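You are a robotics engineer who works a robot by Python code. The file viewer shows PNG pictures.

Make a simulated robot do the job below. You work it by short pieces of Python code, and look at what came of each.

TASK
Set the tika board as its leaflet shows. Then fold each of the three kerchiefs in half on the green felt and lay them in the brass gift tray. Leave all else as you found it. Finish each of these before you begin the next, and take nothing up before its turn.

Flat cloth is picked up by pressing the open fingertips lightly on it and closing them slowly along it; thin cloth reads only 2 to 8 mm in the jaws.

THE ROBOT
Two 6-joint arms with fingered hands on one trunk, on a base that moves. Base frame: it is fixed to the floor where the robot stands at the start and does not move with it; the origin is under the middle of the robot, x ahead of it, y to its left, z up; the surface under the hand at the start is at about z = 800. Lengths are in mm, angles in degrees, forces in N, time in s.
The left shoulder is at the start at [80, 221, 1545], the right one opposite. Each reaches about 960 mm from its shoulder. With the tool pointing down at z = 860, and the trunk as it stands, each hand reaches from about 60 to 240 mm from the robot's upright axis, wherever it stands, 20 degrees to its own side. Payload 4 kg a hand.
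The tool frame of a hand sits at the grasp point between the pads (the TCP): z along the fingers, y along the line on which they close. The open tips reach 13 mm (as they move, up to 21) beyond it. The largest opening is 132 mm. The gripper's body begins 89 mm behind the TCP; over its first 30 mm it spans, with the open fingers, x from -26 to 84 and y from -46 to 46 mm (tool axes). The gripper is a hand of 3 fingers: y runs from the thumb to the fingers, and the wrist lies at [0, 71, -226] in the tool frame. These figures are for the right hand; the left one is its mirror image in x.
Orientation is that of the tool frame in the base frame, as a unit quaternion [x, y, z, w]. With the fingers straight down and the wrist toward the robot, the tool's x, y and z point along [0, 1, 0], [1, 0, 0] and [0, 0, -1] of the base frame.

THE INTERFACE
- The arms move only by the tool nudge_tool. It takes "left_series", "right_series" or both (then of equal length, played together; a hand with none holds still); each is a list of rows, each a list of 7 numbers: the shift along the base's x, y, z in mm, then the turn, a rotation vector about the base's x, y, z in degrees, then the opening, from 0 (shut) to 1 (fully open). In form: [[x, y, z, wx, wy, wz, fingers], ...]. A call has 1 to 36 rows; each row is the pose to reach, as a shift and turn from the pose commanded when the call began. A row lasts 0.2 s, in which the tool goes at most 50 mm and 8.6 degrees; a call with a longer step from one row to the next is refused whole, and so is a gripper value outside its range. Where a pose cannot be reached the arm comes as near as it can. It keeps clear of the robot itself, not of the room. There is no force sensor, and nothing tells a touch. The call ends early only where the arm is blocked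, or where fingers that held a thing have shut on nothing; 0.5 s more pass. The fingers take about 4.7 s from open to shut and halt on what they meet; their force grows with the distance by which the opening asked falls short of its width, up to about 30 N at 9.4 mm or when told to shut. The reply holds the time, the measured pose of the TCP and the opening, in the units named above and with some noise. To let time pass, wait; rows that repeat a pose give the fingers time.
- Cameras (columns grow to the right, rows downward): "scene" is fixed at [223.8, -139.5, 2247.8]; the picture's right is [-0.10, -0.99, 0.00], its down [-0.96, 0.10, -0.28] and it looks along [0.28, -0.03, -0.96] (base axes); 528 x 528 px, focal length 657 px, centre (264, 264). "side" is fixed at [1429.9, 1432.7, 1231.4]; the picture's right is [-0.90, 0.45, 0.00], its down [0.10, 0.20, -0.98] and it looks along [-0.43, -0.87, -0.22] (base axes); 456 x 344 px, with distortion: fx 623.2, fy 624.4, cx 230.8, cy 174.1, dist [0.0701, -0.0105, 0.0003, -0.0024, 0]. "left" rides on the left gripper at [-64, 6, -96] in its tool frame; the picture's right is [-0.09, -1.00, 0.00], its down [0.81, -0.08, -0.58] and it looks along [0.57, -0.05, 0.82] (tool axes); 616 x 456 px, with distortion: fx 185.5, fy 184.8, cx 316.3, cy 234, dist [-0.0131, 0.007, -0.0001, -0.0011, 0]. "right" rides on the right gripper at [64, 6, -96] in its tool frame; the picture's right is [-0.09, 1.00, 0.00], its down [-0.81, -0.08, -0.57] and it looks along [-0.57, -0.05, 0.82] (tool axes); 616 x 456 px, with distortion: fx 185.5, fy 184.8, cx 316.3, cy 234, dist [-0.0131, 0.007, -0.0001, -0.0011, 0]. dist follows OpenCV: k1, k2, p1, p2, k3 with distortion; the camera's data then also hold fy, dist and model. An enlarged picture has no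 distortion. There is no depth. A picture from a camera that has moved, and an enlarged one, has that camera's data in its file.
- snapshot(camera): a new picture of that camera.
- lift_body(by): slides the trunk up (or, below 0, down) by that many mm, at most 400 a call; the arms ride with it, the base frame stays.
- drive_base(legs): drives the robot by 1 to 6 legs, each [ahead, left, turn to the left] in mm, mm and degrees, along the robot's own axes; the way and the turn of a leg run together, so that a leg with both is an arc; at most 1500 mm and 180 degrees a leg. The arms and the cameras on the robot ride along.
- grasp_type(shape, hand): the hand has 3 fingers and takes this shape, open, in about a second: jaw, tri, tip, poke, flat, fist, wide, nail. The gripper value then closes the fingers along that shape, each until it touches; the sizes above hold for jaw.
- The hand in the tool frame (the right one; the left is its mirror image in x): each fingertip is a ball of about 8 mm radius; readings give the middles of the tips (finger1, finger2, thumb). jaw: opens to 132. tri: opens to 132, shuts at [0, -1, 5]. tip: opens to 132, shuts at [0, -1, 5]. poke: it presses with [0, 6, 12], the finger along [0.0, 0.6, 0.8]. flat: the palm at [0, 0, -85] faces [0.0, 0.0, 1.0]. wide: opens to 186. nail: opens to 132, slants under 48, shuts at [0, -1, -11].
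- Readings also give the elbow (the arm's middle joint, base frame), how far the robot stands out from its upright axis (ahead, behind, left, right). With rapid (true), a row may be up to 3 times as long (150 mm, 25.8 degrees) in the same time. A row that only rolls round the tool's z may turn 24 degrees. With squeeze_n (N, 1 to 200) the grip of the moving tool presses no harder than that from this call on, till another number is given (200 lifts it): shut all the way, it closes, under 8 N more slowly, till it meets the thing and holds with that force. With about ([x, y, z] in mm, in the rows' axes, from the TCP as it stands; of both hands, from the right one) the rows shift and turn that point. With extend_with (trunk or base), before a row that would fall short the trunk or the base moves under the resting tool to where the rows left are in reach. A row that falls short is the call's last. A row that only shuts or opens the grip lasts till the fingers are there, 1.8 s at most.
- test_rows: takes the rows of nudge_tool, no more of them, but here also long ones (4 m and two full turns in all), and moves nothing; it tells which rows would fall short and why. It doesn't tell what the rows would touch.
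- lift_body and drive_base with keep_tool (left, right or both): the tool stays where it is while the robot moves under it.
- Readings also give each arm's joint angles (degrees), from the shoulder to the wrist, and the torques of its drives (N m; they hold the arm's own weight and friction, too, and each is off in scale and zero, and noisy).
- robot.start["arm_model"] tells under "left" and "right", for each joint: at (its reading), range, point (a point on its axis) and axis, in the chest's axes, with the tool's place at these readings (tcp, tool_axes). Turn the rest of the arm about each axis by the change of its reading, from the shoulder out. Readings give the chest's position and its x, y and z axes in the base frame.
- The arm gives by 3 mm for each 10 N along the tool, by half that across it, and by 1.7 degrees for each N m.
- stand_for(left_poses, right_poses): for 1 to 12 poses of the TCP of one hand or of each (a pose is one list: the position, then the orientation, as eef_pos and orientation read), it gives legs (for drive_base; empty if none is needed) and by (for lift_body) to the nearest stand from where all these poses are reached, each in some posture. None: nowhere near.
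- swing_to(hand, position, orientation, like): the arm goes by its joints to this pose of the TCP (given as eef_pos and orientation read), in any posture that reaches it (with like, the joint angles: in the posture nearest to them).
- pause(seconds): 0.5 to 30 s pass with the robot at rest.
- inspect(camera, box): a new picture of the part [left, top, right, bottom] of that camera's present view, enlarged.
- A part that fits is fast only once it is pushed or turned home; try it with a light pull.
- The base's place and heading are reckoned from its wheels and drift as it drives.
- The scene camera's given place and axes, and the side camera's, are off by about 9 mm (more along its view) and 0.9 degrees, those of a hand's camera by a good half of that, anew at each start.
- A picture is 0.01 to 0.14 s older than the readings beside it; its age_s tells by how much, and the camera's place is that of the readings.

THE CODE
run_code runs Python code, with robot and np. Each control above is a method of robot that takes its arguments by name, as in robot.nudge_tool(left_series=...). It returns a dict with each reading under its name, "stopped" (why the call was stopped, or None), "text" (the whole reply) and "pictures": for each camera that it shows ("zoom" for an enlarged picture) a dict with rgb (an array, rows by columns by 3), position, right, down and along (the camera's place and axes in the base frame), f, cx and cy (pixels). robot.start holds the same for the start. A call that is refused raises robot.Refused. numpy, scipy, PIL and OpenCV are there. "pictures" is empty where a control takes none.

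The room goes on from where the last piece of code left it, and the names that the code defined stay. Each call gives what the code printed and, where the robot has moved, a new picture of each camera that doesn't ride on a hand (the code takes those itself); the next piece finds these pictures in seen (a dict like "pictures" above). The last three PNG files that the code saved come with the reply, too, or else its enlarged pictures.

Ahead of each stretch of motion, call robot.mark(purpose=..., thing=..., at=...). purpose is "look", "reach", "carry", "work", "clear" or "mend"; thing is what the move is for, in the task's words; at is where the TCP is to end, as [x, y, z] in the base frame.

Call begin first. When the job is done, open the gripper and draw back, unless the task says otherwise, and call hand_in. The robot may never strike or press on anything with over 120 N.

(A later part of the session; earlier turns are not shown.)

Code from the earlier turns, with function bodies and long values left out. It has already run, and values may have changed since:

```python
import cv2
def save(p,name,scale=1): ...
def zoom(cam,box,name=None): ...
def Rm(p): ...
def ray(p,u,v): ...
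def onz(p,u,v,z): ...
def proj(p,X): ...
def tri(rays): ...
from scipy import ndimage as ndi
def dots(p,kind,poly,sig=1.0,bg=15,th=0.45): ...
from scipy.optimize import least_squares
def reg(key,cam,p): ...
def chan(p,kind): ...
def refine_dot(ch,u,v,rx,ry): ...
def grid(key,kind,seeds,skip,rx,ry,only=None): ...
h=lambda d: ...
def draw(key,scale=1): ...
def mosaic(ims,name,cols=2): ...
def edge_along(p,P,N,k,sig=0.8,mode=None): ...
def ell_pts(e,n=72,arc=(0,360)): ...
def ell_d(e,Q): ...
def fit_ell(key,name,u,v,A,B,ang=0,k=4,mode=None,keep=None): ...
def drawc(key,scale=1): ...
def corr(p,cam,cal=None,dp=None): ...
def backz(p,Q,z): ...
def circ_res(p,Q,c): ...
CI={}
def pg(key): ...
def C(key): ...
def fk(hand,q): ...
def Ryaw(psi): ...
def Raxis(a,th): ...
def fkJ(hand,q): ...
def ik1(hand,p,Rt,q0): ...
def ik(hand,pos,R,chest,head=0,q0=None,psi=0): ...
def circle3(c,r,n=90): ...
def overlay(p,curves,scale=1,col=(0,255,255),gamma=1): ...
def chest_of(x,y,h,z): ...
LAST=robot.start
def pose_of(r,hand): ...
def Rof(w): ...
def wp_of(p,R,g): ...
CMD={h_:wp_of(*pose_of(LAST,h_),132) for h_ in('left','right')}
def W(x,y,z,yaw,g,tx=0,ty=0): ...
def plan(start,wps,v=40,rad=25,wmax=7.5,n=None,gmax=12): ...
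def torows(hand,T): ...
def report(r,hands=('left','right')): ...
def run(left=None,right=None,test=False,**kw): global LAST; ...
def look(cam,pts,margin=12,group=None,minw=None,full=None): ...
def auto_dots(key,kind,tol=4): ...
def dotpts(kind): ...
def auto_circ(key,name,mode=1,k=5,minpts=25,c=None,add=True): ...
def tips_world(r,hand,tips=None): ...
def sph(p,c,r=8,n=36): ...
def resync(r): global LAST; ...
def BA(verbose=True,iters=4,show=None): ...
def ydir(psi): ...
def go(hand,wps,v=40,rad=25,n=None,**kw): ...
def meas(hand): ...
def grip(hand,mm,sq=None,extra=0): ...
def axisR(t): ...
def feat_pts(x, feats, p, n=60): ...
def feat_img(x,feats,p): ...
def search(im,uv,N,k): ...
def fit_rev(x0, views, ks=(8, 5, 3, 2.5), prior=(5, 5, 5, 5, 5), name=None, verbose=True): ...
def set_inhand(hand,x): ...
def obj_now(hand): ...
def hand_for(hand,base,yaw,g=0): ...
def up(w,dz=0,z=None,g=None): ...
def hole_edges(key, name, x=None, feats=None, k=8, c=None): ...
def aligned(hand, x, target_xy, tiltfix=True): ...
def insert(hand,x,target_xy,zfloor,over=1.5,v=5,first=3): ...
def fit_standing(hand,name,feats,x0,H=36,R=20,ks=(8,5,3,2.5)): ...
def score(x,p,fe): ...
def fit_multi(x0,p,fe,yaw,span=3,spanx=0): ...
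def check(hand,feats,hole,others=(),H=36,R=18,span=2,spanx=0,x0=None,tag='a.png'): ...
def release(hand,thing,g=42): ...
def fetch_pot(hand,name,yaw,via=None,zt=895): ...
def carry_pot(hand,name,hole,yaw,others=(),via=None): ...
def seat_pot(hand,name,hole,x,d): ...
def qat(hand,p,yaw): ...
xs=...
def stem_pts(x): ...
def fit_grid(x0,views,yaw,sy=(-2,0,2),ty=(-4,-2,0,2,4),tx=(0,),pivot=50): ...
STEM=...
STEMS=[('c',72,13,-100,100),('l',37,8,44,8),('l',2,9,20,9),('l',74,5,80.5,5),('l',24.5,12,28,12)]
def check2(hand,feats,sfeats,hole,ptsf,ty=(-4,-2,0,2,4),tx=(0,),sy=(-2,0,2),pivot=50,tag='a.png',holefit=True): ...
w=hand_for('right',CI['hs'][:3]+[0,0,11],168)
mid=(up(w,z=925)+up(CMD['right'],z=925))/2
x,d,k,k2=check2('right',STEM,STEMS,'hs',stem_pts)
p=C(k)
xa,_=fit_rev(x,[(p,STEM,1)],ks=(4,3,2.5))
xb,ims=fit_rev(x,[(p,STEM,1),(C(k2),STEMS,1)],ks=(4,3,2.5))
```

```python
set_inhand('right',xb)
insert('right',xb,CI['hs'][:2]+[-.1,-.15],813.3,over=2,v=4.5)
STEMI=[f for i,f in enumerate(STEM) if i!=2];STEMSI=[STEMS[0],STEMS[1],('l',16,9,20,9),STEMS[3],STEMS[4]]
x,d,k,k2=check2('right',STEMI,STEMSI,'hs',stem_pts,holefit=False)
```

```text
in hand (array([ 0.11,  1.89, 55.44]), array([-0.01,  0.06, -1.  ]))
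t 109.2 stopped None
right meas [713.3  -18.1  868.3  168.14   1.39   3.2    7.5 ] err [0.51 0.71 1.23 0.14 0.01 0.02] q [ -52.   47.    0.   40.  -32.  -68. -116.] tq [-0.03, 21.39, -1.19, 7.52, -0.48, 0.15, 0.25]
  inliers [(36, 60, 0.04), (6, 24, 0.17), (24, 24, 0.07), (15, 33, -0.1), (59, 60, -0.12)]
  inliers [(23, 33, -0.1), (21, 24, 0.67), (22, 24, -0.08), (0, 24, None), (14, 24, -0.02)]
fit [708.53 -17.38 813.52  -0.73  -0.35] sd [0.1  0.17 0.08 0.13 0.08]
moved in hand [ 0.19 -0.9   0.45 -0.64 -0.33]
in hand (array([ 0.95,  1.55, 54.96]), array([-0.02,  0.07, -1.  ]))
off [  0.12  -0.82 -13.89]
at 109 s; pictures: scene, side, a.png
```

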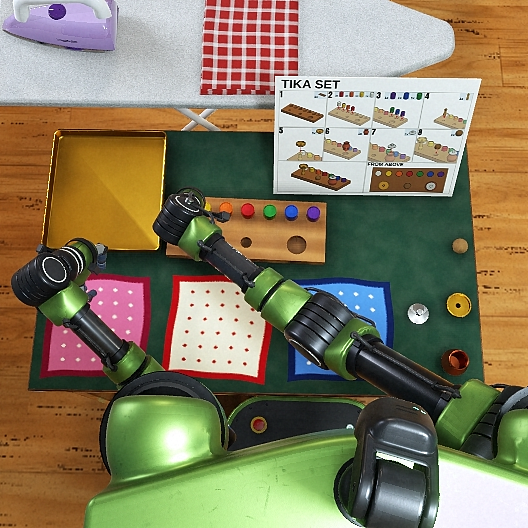

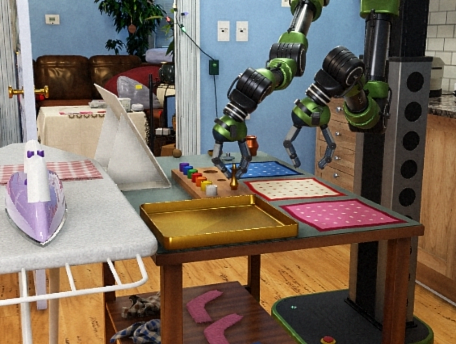

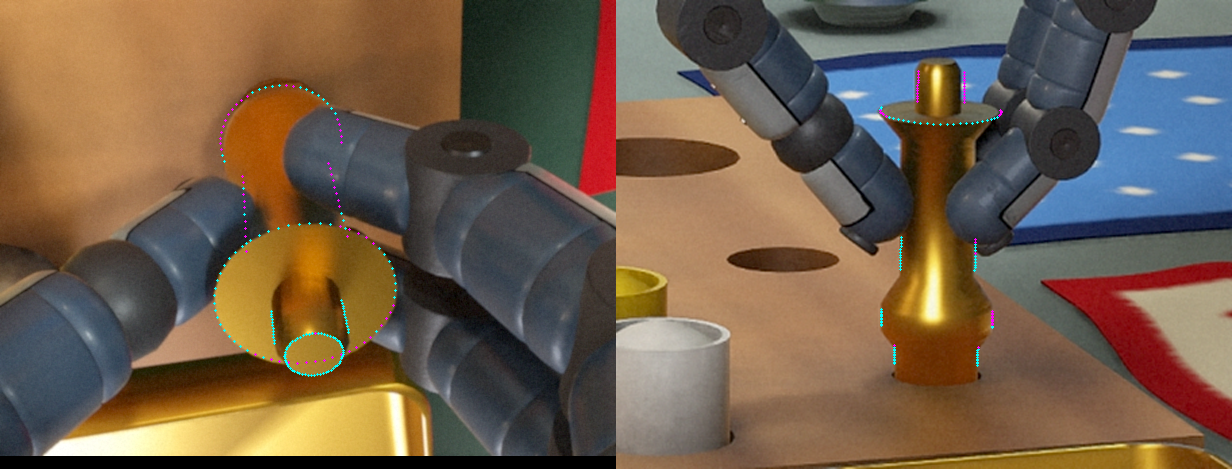

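```python
release('right','lamp stem',44)
k=look('right',stem_pts(x),8);kS_hand=k;k2=look('side',stem_pts(x),2,minw=50)
xst_h,im0=fit_grid(np.r_[CI['hs'][:2],813.4,0,0],[(C(k),STEMI,1)],168,sy=(0,),ty=(-1,0,1))
c=CI['dish'][:2]-2.5*ydir(125)
robot.mark(purpose='reach',thing='lamp dish',at=[*c,821])
print(qat('right',[*c,821],125),qat('right',[*c,890],125))
go('right',[up(CMD['right'],z=940),W(*c,915,125,68),W(*c,822,125,68)],v=44,rad=[18,45])
DISH=[('c',20,27,-180,180),('c',12.4,5.5,-180,180),('c',20,24.3,-180,180),('c',10,27,-70,70)]
def dish_pts(x): return np.vstack([circle3(x[:3],28),circle3(x[:3]+[0,0,22],28)])
xd=np.r_[CI['dish'][:2],801.45,0,0]
k=look('right',dish_pts(xd),8);xd,im1=fit_rev(xd,[(C(k),DISH,1)],ks=(6,4,3,2.5))
m=meas('right');print('in tool',Rof(m).T@(xd[:3]-m[:3]))
k1=look('side',stem_pts(xst_h),2,minw=50);k2=look('scene',stem_pts(xst_h),2,minw=50)
STEMSI[1]=('l',37,8,64,8)
xst_f,im2=fit_rev(xst_h,[(C(k1),STEMSI,1),(C(k2),[STEM[0],STEM[5],STEM[4]],1)],ks=(5,4,3,2.5))
top=lambda x,h:x[:3]+axisR(x[3:5])[:,2]*h
print('peg',top(xst_h,80),top(xst_f,80))
mosaic(im0+im1+im2,'a.png')
```

```text
t 110.6 stopped None
right meas [712.9  -18.2  866.4  168.14   1.32   3.29  44.5 ] err [ 0.11  0.61 -0.67  0.14 -0.06  0.11] q [ -52.   47.    0.   40.  -32.  -68. -116.] tq [-0.88, 21.74, -0.41, 7.89, -0.52, 0.1, 0.09]
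tips [[11.8, 30.4, 4.7], [-12.7, 29.7, 4.8], [0.5, -29.4, 4.2]]
  inliers [(49, 60, -0.14), (21, 24, -0.07), (24, 24, -0.07), (20, 33, -0.36), (58, 60, -0.03)]
fit [708.36 -15.98 813.32   0.19  -0.1 ] sd [0.1  0.15 0.14 0.14 0.08]
(array([   9.,  -16.,    0.,  118.,  -25.,  -71., -139.]), np.float64(0.0)) (array([   9.,  -13.,    0.,  128.,  -24.,  -82., -145.]), np.float64(0.0))
t 115.5 stopped None
right meas [ 503.   -589.3   822.3   125.02    0.18    0.18   67.3 ] err [-0.    0.25  0.3   0.02  0.18  0.18] q [   8.  -16.    0.  119.  -25.  -72. -139.] tq [-0.05, 3.36, -0.62, 8.57, -0.56, 0.42, 0.08]
  inliers [(60, 60, 0.1), (60, 60, -0.37), (53, 60, -0.12), (21, 23, 0.16)]
fit [ 501.9  -587.65  801.63    0.04   -0.16] sd [0.09 0.06 0.1  0.18 0.17]
in tool [-0.06  1.89 20.68]
  inliers [(29, 33, 0.23), (24, 24, 0.35), (24, 24, 0.08), (24, 24, 0.36), (12, 24, -0.28)]
  inliers [(60, 60, 0.08), (47, 60, 0.2), (19, 33, -0.03)]
fit [708.83 -16.18 813.38   0.16  -0.18] sd [0.13 0.16 0.08 0.12 0.1 ]
peg [708.21 -16.25 893.32] [708.59 -16.4  893.38]
at 115 s; pictures: scene, side, a.png
```

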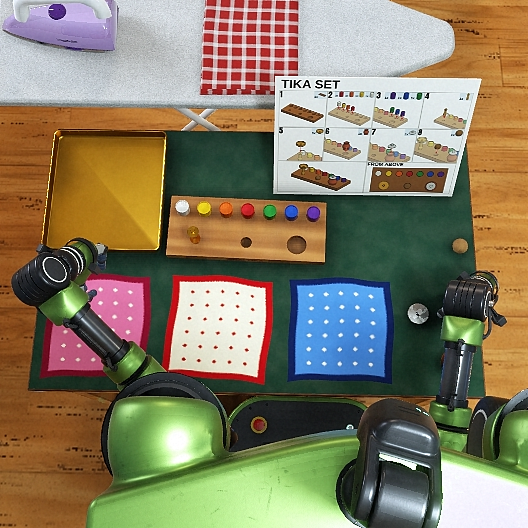

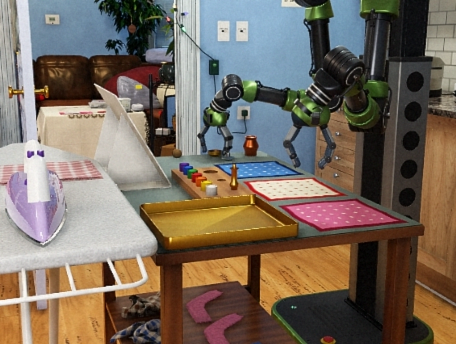

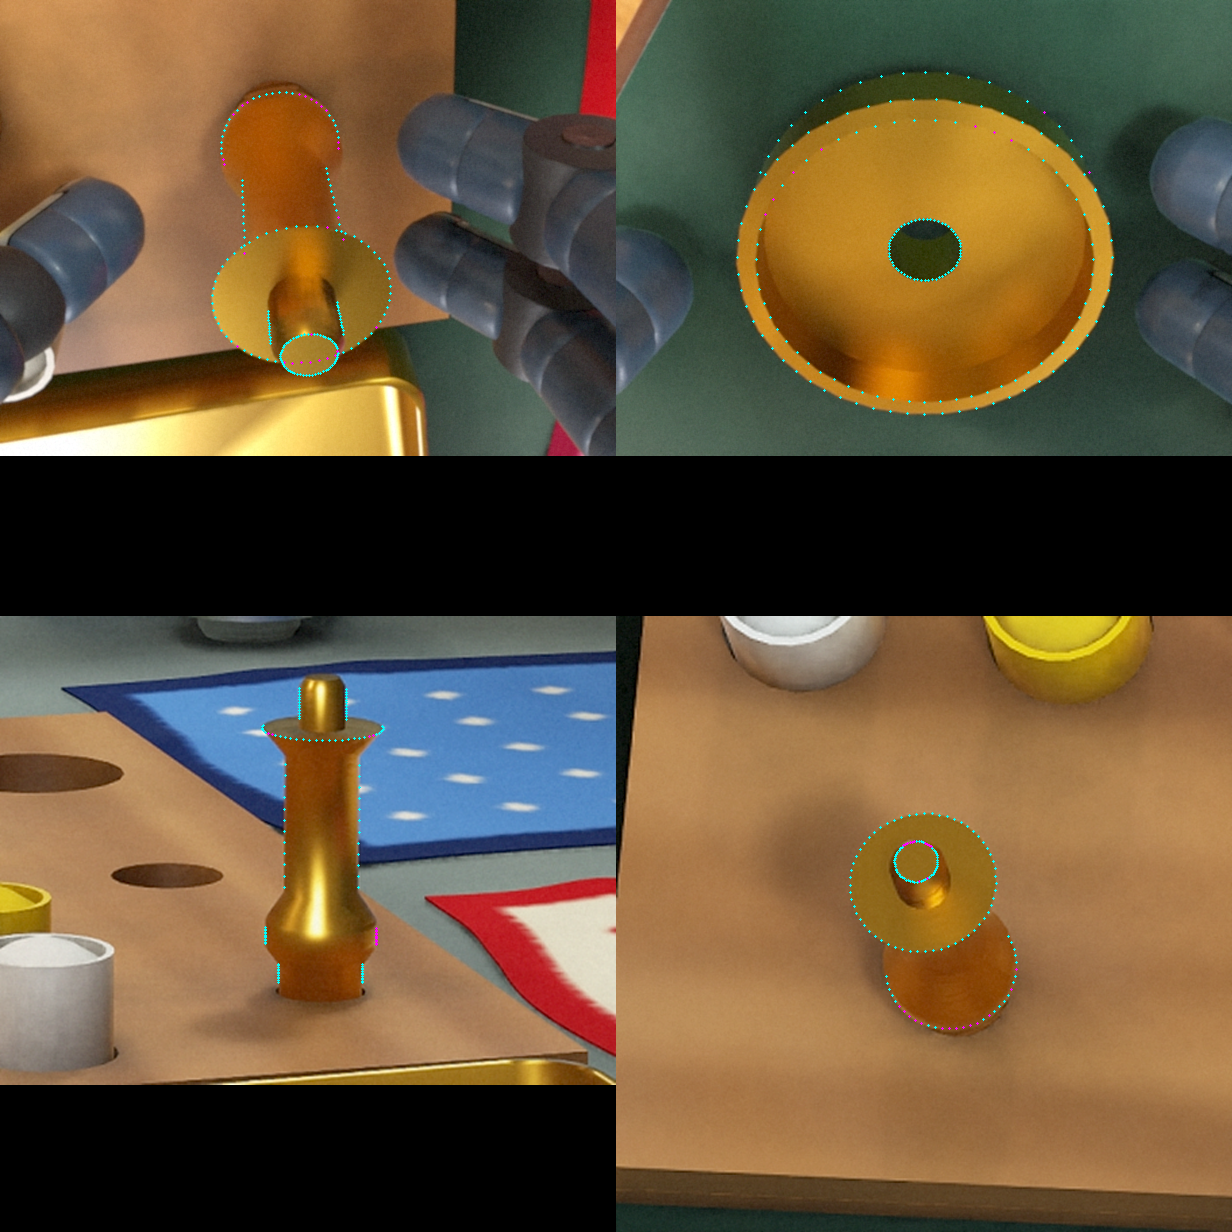

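```python
w=up(CMD['right'],-1.8)
run(right=np.array([w,up(w,g=0)]),squeeze_n=10);print(LAST['right_fingertips'])
k=look('right',dish_pts(xd),8);x,ims=fit_grid(xd,[(C(k),DISH,1)],125,sy=(-2,-1,0,1,2,3),ty=(-3,0,3),pivot=15);set_inhand('right',x);mosaic(ims,'a.png',1)
```

```text
t 117.3 stopped None
right meas [ 502.8  -589.6   820.2   125.02    0.18    0.18   46.9 ] err [-0.2  -0.05  0.    0.02  0.18  0.18] q [   8.  -16.    0.  119.  -25.  -72. -139.] tq [0.02, 3.52, -0.37, 9.29, -0.53, 0.46, 0.19]
[[11.5, 32.2, 5.5], [-12.6, 30.4, 4.8], [0.1, -30.9, 4.5]]
  inliers [(52, 60, 0.11), (60, 60, -0.35), (58, 60, -0.15), (22, 23, 0.19)]
fit [ 501.7  -587.7   801.8    -0.34   -0.5 ] sd [0.09 0.06 0.1  0.19 0.17]
in hand (array([-0.21,  2.11, 18.41]), array([ 0.  ,  0.01, -1.  ]))
at 117 s; pictures: scene, side, a.png
```

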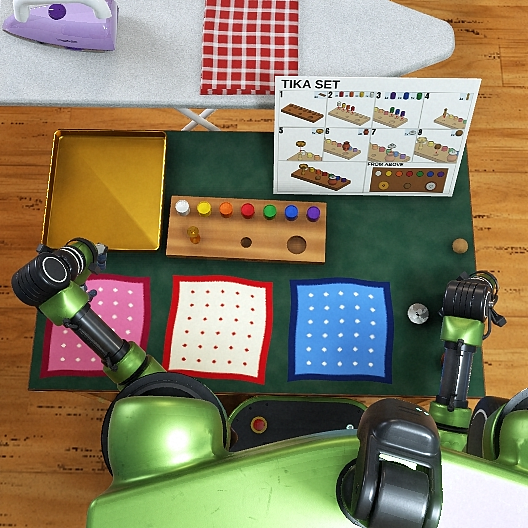

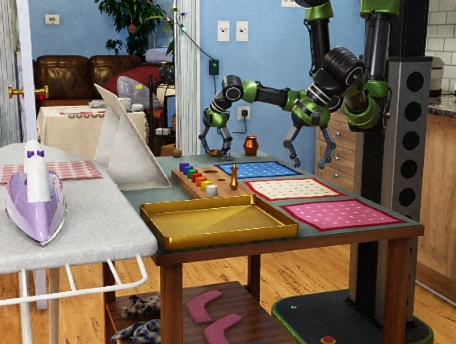

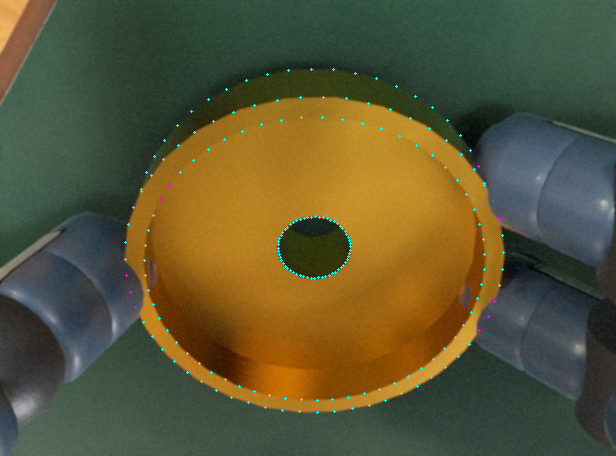

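```python
CI['peg']=np.array([708.45,-16.35,896.7,5.])
w=hand_for('right',CI['peg'][:3]+[0,0,8],166)
robot.mark(purpose='carry',thing='lamp dish',at=list(w[:3]-[0,0,19]))
go('right',[up(CMD['right'],z=900),up(w,z=952),w],v=42,rad=[45,20])
DISHS=[('c',20,27,-180,180),('l',11,27,19,27),('c',0,18,-60,60),('c',10,27,-70,70)]
x0=obj_now('right');P=np.vstack([dish_pts(x0),stem_pts(xst_f)])
k=look('right',P,8);k2=look('side',P,2,minw=50)
x,ims=fit_grid(x0,[(C(k),DISH,1)],166,sy=(-1,0,1),ty=(-3,0,3),pivot=15)
ims.append(overlay(C(k2),[feat_pts(x,DISHS,C(k2),30)[0],feat_pts(xst_f,STEMSI,C(k2),30)[0][::2]],1.35,gamma=.75))
ims.append(overlay(C(k),[feat_pts(xst_f,STEMI,C(k),30)[0]],1,gamma=.75))
for o in('hn',):
    ko=look('right',circle3(CI[o],CI[o][3]),8);do,Qo=hole_edges(ko,o);print('  other',o,do,len(Qo))
print('off',x[:3]-CI['peg'][:3],x[3:],'moved',x-x0);mosaic(ims,'a.png',3)
```

```text
t 121.9 stopped None
right meas [711.   -16.2  922.6  166.03   0.14   1.13  46.8 ] err [ 0.28  0.84 -0.47  0.03  0.19  0.27] q [ -53.   46.    0.   51.  -34.  -77. -119.] tq [0.43, 22.23, -0.38, 8.72, -0.65, 0.24, 0.22]
  inliers [(53, 60, 0.25), (59, 60, -0.75), (48, 60, -0.24), (19, 23, 0.22)]
fit [708.95 -14.97 904.19   0.19   0.59] sd [0.07 0.12 0.12 0.21 0.22]
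  other hn [-0.33  0.06] 55
off [0.5  1.38 7.49] [0.19 0.59] moved [ 0.3   0.48 -0.05 -0.    0.32]
at 122 s; pictures: scene, side, a.png
```

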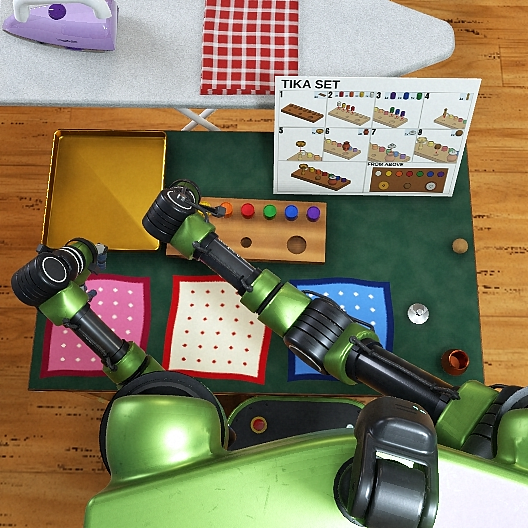

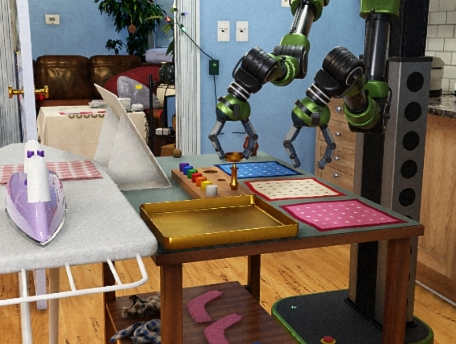

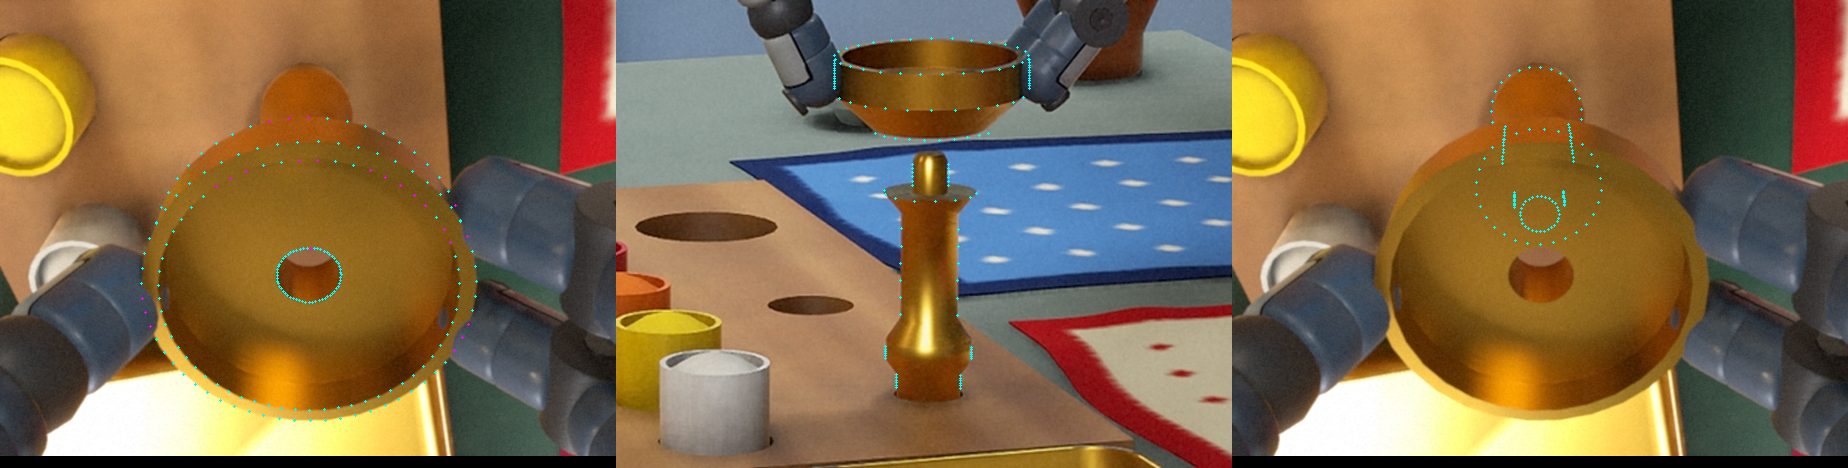

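```python
x[:3]=[708.9,-15.25,904.6];set_inhand('right',x)
insert('right',x,[708.15,-16.35],885.4,over=1.5,v=4,first=2.5)
x0=obj_now('right');P=np.vstack([dish_pts(x0),stem_pts(xst_f)])
k=look('right',dish_pts(x0),8);k2=look('side',P,2,minw=50)
x,ims=fit_grid(x0,[(C(k),DISH,1)],166,sy=(-1,0,1),ty=(-3,0,3),pivot=15)
ims.append(overlay(C(k2),[feat_pts(x,DISHS,C(k2),30)[0][::2],feat_pts(xst_f,STEMSI,C(k2),30)[0][::3]],1.35,gamma=.75))
print('off',x[:3]-CI['peg'][:3],x[3:],'moved',x-x0);mosaic(ims,'a.png',2)
```

```text
in hand (array([-0.46,  1.91, 18.04]), array([ 0.  ,  0.01, -1.  ]))
t 123.9 stopped None
right meas [710.5  -17.   903.5  166.03   0.04   0.32  46.8 ] err [0.71 1.08 1.1  0.03 0.28 0.05] q [ -53.   45.    0.   49.  -35.  -75. -116.] tq [0.27, 21.29, -0.35, 7.5, -0.48, 0.24, 0.21]
  inliers [(51, 60, 0.27), (52, 60, -0.44), (48, 60, -0.25), (18, 23, 0.15)]
fit [708.77 -15.86 885.57  -0.08  -0.19] sd [0.06 0.1  0.1  0.19 0.21]
off [  0.32   0.49 -11.13] [-0.08 -0.19] moved [ 0.11  0.22  0.09 -0.17  0.03]
at 124 s; pictures: scene, side, a.png
```

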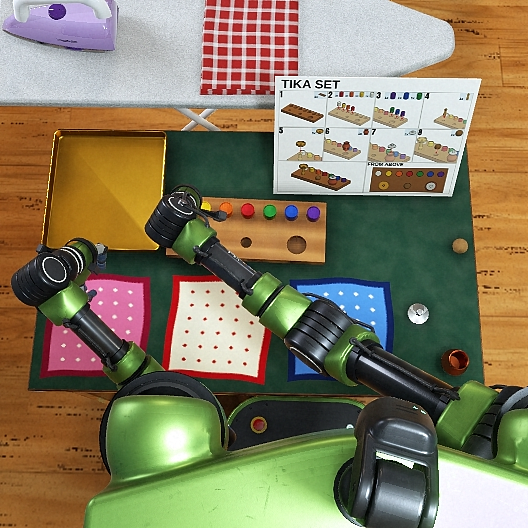

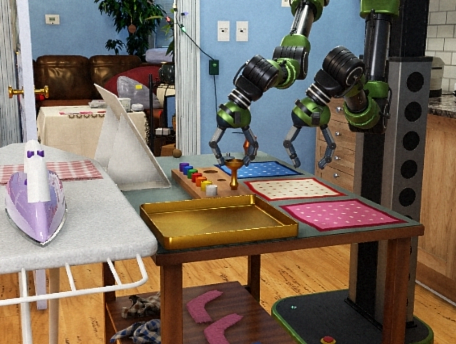

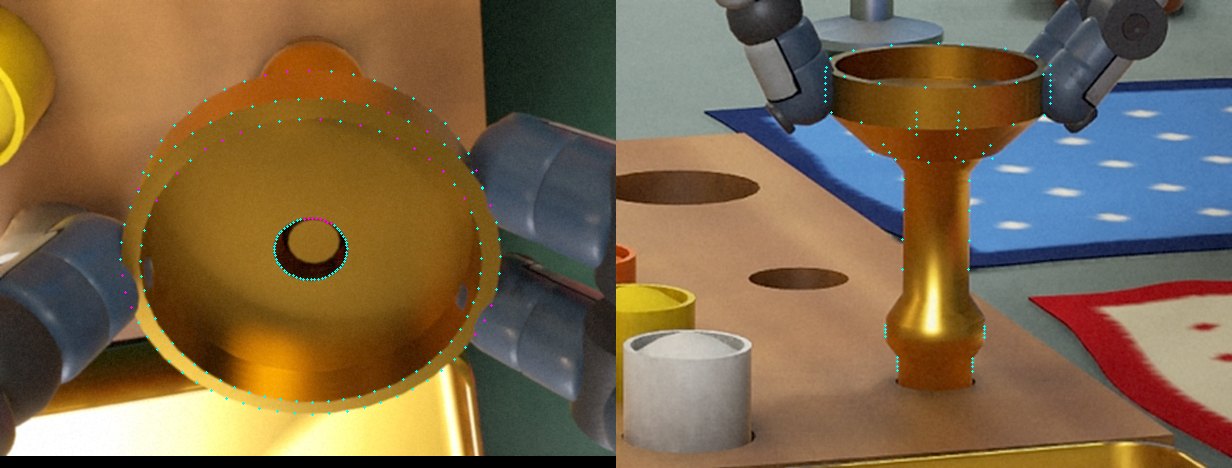

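```python
release('right','lamp dish',68)
KAL=[('c',68.6,21,-180,180),('l',3,22,13,22),('l',18,23.1,31,27.9),('l',38,27.5,56,20.3),('c',1.5,22,-70,70)]
def kal_pts(x): return np.vstack([circle3(x[:3],24),circle3(x[:3]+[0,0,34],30),circle3(x[:3]+[0,0,70],22)])
xk=np.array([375.6,-551,801.4,0,0]);k1=look('side',kal_pts(xk),2,minw=50);k2=look('scene',kal_pts(xk),2,minw=50)
xk,ims=fit_rev(xk,[(C(k1),KAL,1),(C('s_parts2'),KAL[:1],1)],ks=(5,4,3,2.5),prior=(5,5,.3,.1,.1))
LID=[('c',11.5,23,-180,180),('l',17,7,25,7),('c',27.5,6,-180,180)]
def lid_pts(x): return np.vstack([circle3(x[:3],24),circle3(x[:3]+[0,0,28],24)])
xl=np.array([493.1,-497,801.4,0,0]);k3=look('side',lid_pts(xl),2,minw=40);k4=look('scene',lid_pts(xl),2,minw=40)
xl,ims2=fit_rev(xl,[(C(k3),LID,1),(C(k4),[LID[0]],1)],ks=(5,4,3,2.5),prior=(5,5,.1,.1,.1))
p=C(k3);ims2.append(overlay(p,[np.array([[*xl[:2],801.4+h_]])+np.outer(np.arange(-25,26,5),p['right']) for h_ in range(0,31,5)],1.35,gamma=.7))
ims.append(overlay(C(k2),[circle3(xk[:3]+[0,0,68.6],r_,30) for r_ in(17,21)],1,gamma=.6))
mosaic(ims+ims2,'a.png',3)
```

```text
t 125.1 stopped None
right meas [710.4  -18.   901.3  166.03  -0.12   0.34  66.6 ] err [ 0.61  0.08 -1.1   0.03  0.12  0.07] q [ -53.   45.    0.   49.  -35.  -75. -116.] tq [0.61, 22.03, -0.63, 9.06, -0.56, 0.27, 0.13]
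tips [[12.6, 40.7, 4.7], [-11.3, 41.4, 5.1], [0.3, -42.3, 3.9]]
  inliers [(23, 60, 0.29), (14, 24, -0.09), (14, 24, -0.15), (13, 24, 0.37), (10, 23, -0.6)]
  inliers [(60, 60, 0.11)]
fit [ 375.28 -551.2   800.62    0.01    0.34] sd [0.17 0.14 0.14 0.1  0.16]
  inliers [(52, 60, 0.02), (24, 24, 0.1), (29, 60, -0.09)]
  inliers [(60, 60, 0.42)]
fit [ 492.99 -496.78  800.96    0.04    0.02] sd [0.05 0.06 0.05 0.12 0.1 ]
at 125 s; pictures: scene, side, a.png
```

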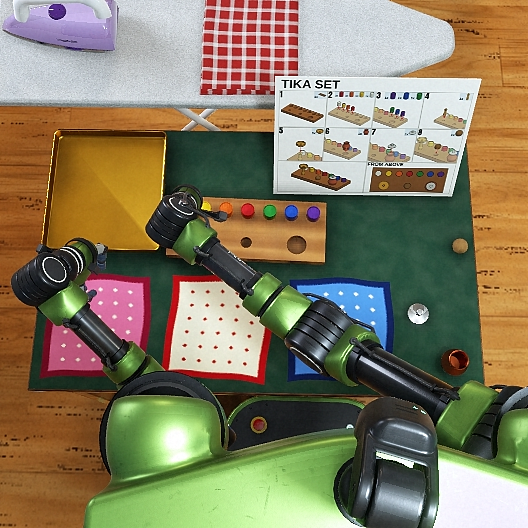

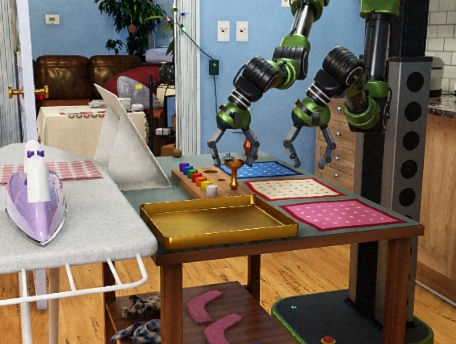

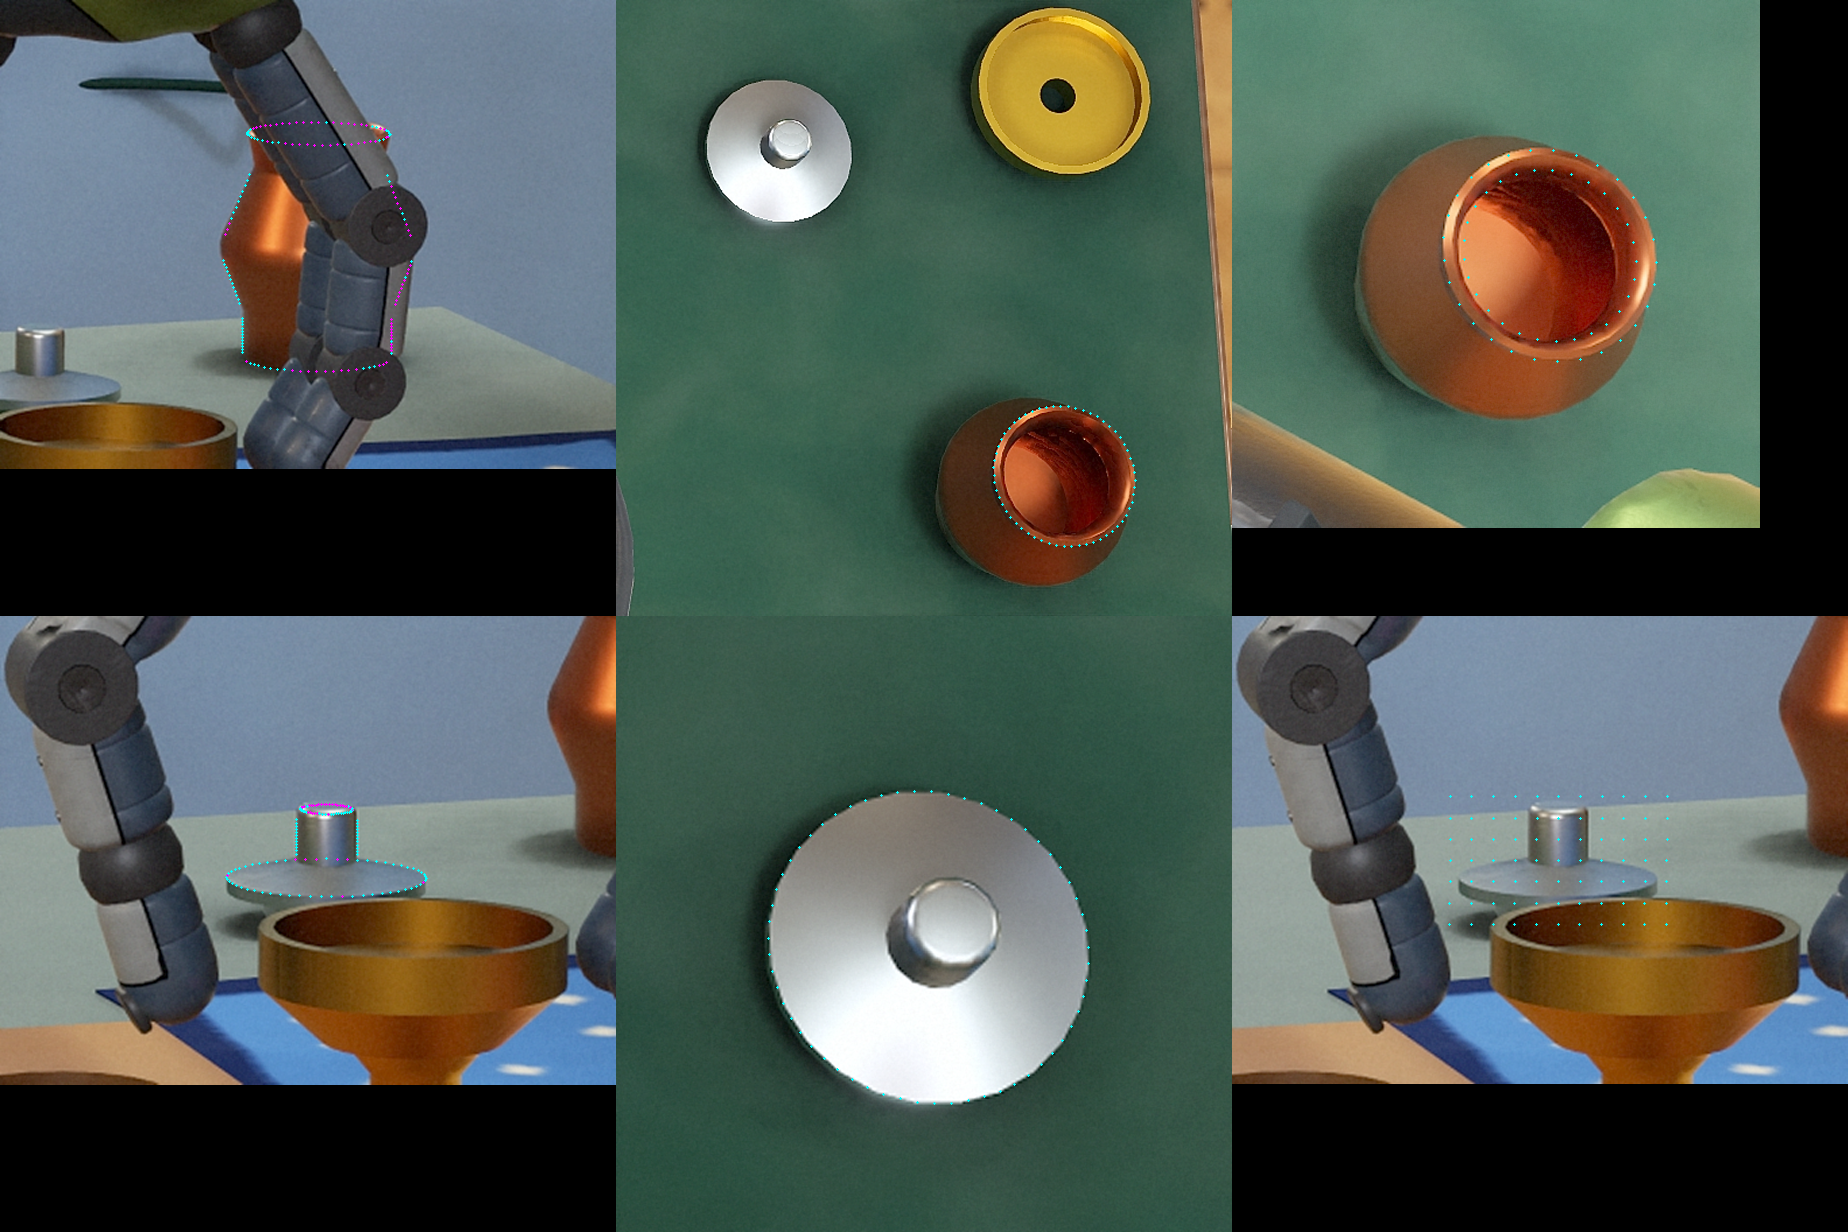

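```python
KAL[0]=('c',67.9,21,-180,180)
xk=np.array([375.5,-551.1,801.4,0,0]);c=xk[:2]-2.3*ydir(125)
T=plan(CMD['right'],[up(CMD['right'],z=945),W(*c,925,125,58),W(*c,865.5,125,58)],v=44,rad=[15,25])
r=run(right=T,test=True);print(qat('right',[*c,925],125),qat('right',[*c,865],125))
if 'every row is in reach' in r['text']:
    robot.mark(purpose='reach',thing='copper pot',at=[*c,865.5])
    run(right=T)
    k=look('right',kal_pts(xk),8);k2=look('side',kal_pts(xk),2,minw=50)
    x,ims=fit_rev(xk,[(C(k),KAL,1),(C(k2),KAL,1)],ks=(6,4,3,2.5));m=meas('right');print('in tool',Rof(m).T@(x[:3]-m[:3]));mosaic(ims,'a.png')
```

```text
20 right hand would fall short: row 17 (row 17: joint 3 at its end (1 is at the shoulder); short by 32.0 mm and 2.0 degrees; another posture of the arm reaches the last pose; with extend_with the robot looks for a place from which the rows are in reach)
right fingertips at the last pose, as now bent (base frame): [[344.0, -526.0, 860.0], [363.0, -511.0, 860.0], [401.0, -587.0, 861.0]]
(array([   8.,  -35.,    0.,  147.,  -24.,  -81., -144.]), np.float64(8.8)) (array([   8.,  -37.,    0.,  139.,  -26.,  -71., -139.]), np.float64(0.0))
at 125 s; pictures: scene, side
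```

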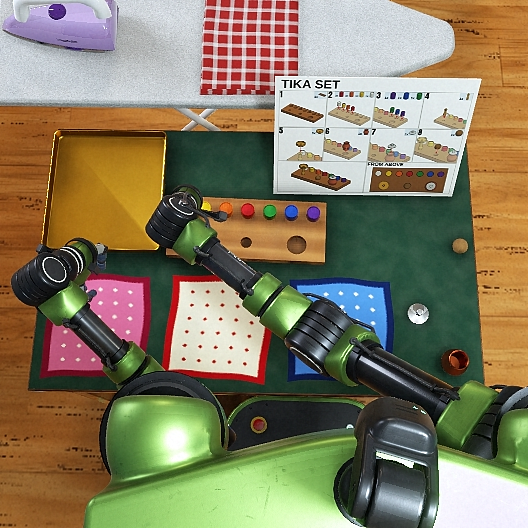

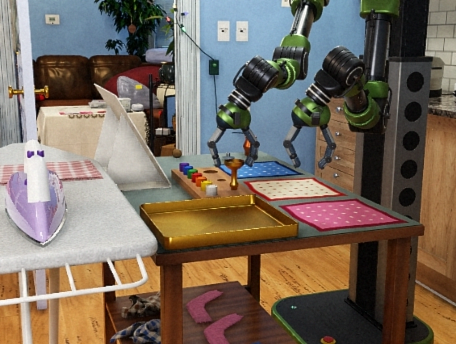

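```python
yaw=95;c=xk[:2]-2.3*ydir(yaw)
T=plan(CMD['right'],[up(CMD['right'],z=945),W(*c,898,yaw,58),W(*c,865.5,yaw,58)],v=44,rad=[15,14])
print(T[:6,:3],T[-6:,:3])
r=run(right=T,test=True);print(qat('right',[*c,898],yaw),qat('right',[*c,865],yaw))
if 'every row is in reach' in r['text']:
    robot.mark(purpose='reach',thing='copper pot',at=[*c,865.5])
    T=plan(CMD['right'],[up(CMD['right'],z=945),W(*c,898,yaw,58)],v=44,rad=15)
    T=np.vstack([T,plan(T[-1],[W(*c,865.5,yaw,58)],v=15)]);print(T[:6,:3],T[-8:,:3])
```

```text
[[ 709.79  -18.08  909.73]
 [ 709.75  -18.15  931.57]
 [ 694.42  -42.7   942.84]
 [ 671.43  -79.55  939.6 ]
 [ 648.43 -116.39  936.37]
 [ 625.44 -153.24  933.13]] [[ 441.47 -448.    907.25]
 [ 418.48 -484.85  904.02]
 [ 395.48 -521.69  900.78]
 [ 377.16 -551.06  893.84]
 [ 375.7  -553.39  872.69]
 [ 375.7  -553.39  865.5 ]]
19 every row is in reach
right fingertips at the last pose, as now bent (base frame): [[360.0, -513.0, 860.0], [384.0, -510.0, 860.0], [379.0, -595.0, 861.0]]
(array([   1.,  -31.,    0.,  141.,  -39.,  -97., -114.]), np.float64(0.0)) (array([   1.,  -32.,    0.,  136.,  -39.,  -93., -110.]), np.float64(0.0))
[[ 709.79  -18.08  909.44]
 [ 709.78  -18.1   930.41]
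 [ 695.8   -40.5   943.03]
 [ 673.71  -75.89  939.93]
 [ 651.63 -111.27  936.82]
 [ 629.55 -146.65  933.71]] [[ 390.35 -529.91  900.06]
 [ 379.35 -547.55  898.51]
 [ 375.7  -553.39  898.  ]
 [ 375.7  -553.39  895.39]
 [ 375.7  -553.39  887.59]
 [ 375.7  -553.39  875.89]
 [ 375.7  -553.39  868.09]
 [ 375.7  -553.39  865.5 ]]
at 125 s; pictures: scene, side
```

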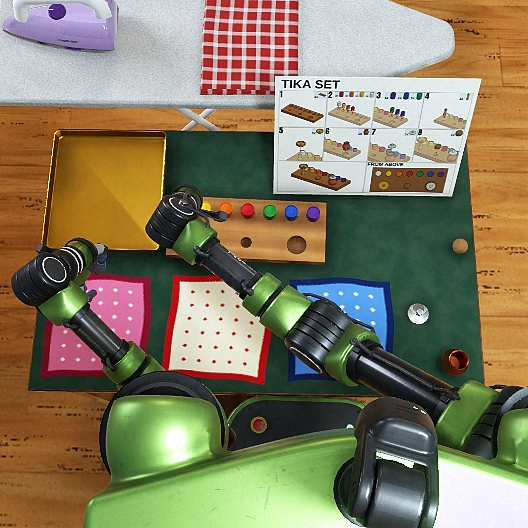

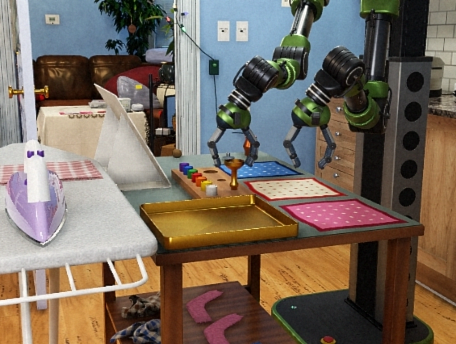

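```python
run(right=T)
k=look('right',kal_pts(xk),8);k2=look('side',kal_pts(xk),2,minw=50)
x,ims=fit_rev(xk,[(C(k),KAL,1),(C(k2),KAL,1)],ks=(6,4,3,2.5));m=meas('right');print('in tool',Rof(m).T@(x[:3]-m[:3]));mosaic(ims,'a.png')
```

```text
t 131.0 stopped None
right meas [ 375.7  -552.9   865.4    95.04    0.22    0.12   58.5 ] err [-0.    0.49 -0.1   0.04  0.22  0.12] q [   1.  -32.    0.  137.  -39.  -93. -109.] tq [-0.08, -1.59, -0.64, 7.66, -0.76, 0.14, 0.13]
  inliers [(53, 60, 0.18), (1, 24, -1.17), (6, 24, -0.03), (9, 24, -0.15), (8, 23, 0.27)]
  inliers [(17, 60, 0.03), (24, 24, 0.03), (18, 24, 0.04), (19, 24, -0.38), (4, 23, -0.39)]
fit [ 375.74 -550.62  801.74    0.74    0.12] sd [0.1  0.06 0.08 0.06 0.09]
in tool [-0.35  2.01 63.67]
at 131 s; pictures: scene, side, a.png
```

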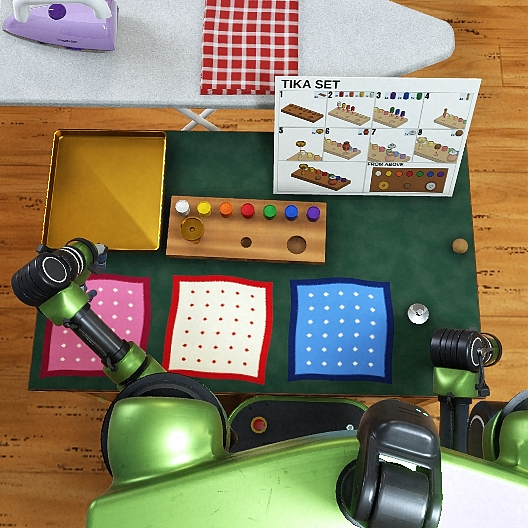

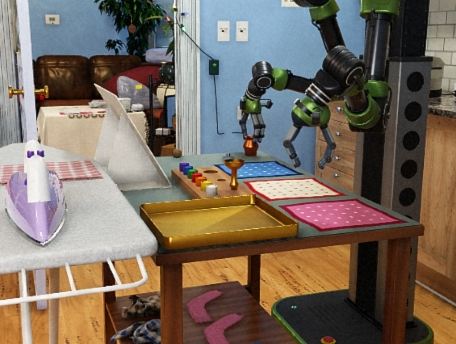

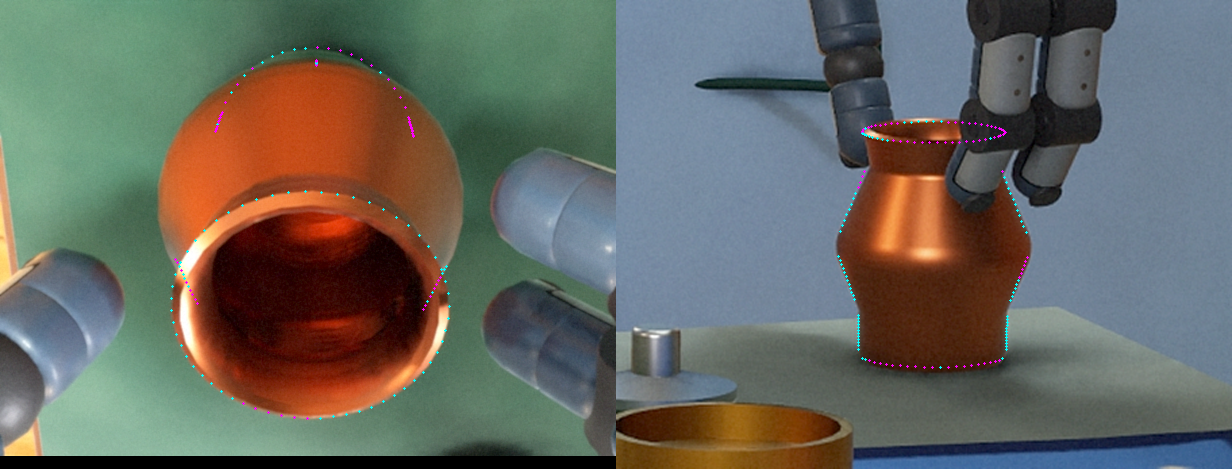

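```python
def tune(x,p,f,ks=(6,4,2.5)):
    im=ndi.gaussian_filter(p['rgb'].astype(float),(.9,.9,0));f=list(f)
    for kk in ks:
        uv,N,ID=feat_img(x,[tuple(f)],p);Q,ok,s=search(im,uv,N,kk)
        def res(v):
            uv,N,ID=feat_img(x,[('c',v[0],v[1],f[3],f[4])],p);return np.r_[((Q-uv)*N).sum(1)[ok],(v[0]-f[1])/3]
        o=least_squares(res,f[1:3],loss='cauchy',f_scale=.8);f[1:3]=map(float,o.x)
    print('tuned',f,np.median(np.abs(o.fun)));return tuple(f)
pk=C(k);x1,_=fit_rev(np.r_[375.6,-551.2,801.4,0,0],[(pk,[KAL[0]],1)],ks=(6,4,2.5),prior=(5,5,.02,.01,.01))
KALH=[tune(x1,pk,KAL[0]),tune(x1,pk,('c',34,29,-105,105)),('c',1.5,22,-25,25)]
KALS=[('l',3,22,13,22),('l',18,23.1,31,27.9),('l',38,27.5,50,22.7)]
x,im0=fit_rev(x1,[(pk,KALH,1)],ks=(3,2.5))
grip('right',0,sq=12)
k=look('right',kal_pts(xk),8);k2=look('side',kal_pts(xk),2,minw=50)
x,ims=fit_grid(x,[(C(k),KALH,1),(C(k2),KALS,1)],95,pivot=60);set_inhand('right',x);mosaic(im0+ims,'a.png',3)
```

```text
inliers [(53, 60, -0.18)]
fit [ 376.09 -551.46  801.4     0.     -0.  ] sd [0.05 0.04 0.02 0.01 0.01]
tuned ['c', 67.93668626848469, 21.030920678946362, -180, 180] 0.2454150193782489
tuned ['c', 35.29790268200892, 28.896173013282617, -105, 105] 0.6939425010448844
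  inliers [(53, 60, 0.03), (27, 35, -0.06), (8, 8, 0.01)]
fit [ 376.18 -551.3   801.36    0.13   -0.06] sd [0.09 0.14 0.11 0.13 0.08]
t 132.9 stopped None
right meas [ 375.5  -552.9   864.6    95.04    0.22    0.12   32.  ] err [-0.2   0.49 -0.9   0.04  0.22  0.12] q [   1.  -32.    0.  137.  -39.  -93. -109.] tq [0.36, -1.84, -1.54, 9.32, -0.67, 0.12, 0.16]
tips [[12.3, 22.6, 5.3], [-12.2, 23.8, 5.4], [0.0, -24.5, 2.8]]
  inliers [(52, 60, 0.13), (20, 35, 0.13), (0, 8, None)]
  inliers [(23, 24, -0.05), (17, 24, -0.01), (19, 24, -0.4)]
fit [ 375.49 -551.86  801.7    -0.48    0.36] sd [0.12 0.13 0.11 0.14 0.11]
in hand (array([-0.2 ,  0.78, 62.9 ]), array([-0.01,  0.01, -1.  ]))
at 133 s; pictures: scene, side, a.png
```

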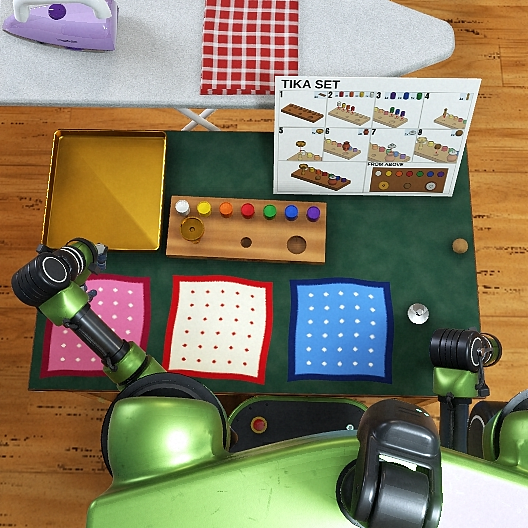

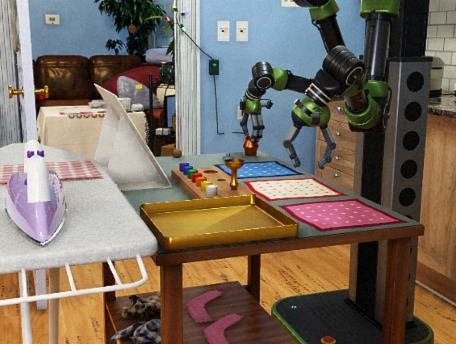

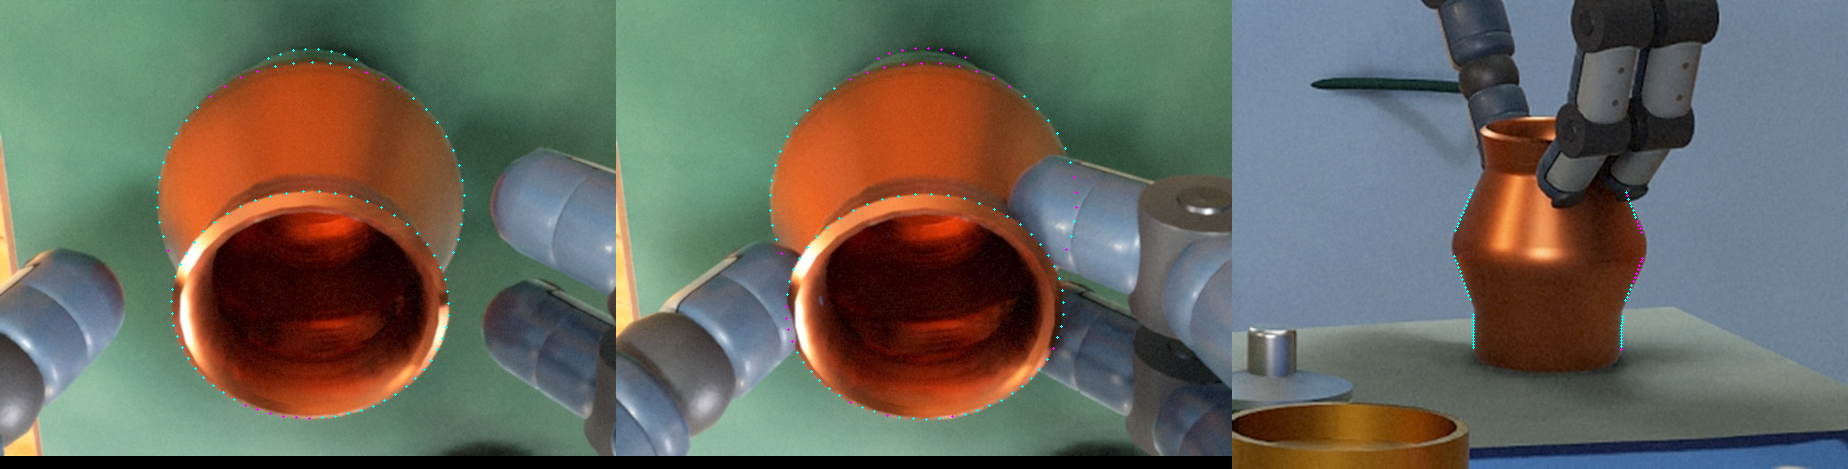

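```python
w=hand_for('right',CI['hp'][:3]+[0,0,11],112)
a=up(CMD['right'],z=900);b=a+(up(w,z=925)-a)*.2;b[2]=925
T=plan(CMD['right'],[a,b,up(w,z=925),w],v=38,rad=[18,40,18])
r=run(right=T,test=True);print(qat('right',w[:3]+[0,0,25],112))
assert 'every row is in reach' in r['text']
robot.mark(purpose='carry',thing='copper pot',at=list(w[:3]-[0,0,25]))
run(right=T)
KALS=[('l',3,22,13,22),('l',18,23.1,31,27.9),('l',38,27.5,50,22.7),('c',0,20.5,-50,50)]
x,d,k,k2=check2('right',KALH,KALS[:3],'hp',kal_pts,pivot=60,tx=(-2,0,2))
for o in('hn',):
    ko=look('right',circle3(CI[o],CI[o][3]),8);do,Qo=hole_edges(ko,o);print('  other',o,do,len(Qo))
```

```text
16 right hand would fall short: row 6, 7, 8, 9, 10, 11, 12, 13, 14 (row 6: joint 5 at its end (1 is at the shoulder); short by 10.0 mm and 0.0 degrees; another posture of the arm reaches the last pose; with extend_with the robot looks for a place from which the rows are in reach)
right fingertips at the last pose, as now bent (base frame): [[655.0, -229.0, 896.0], [677.0, -219.0, 896.0], [684.0, -268.0, 897.0]]
(array([ -39.,   26.,    0.,   85.,  -43., -112.,  -97.]), np.float64(0.0))
Traceback (most recent call last):
  File "code56", line 6, in <module>
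    assert 'every row is in reach' in r['text']
           ^^^^^^^^^^^^^^^^^^^^^^^^^^^^^^^^^^^^
AssertionError
at 133 s; pictures: scene, side
```

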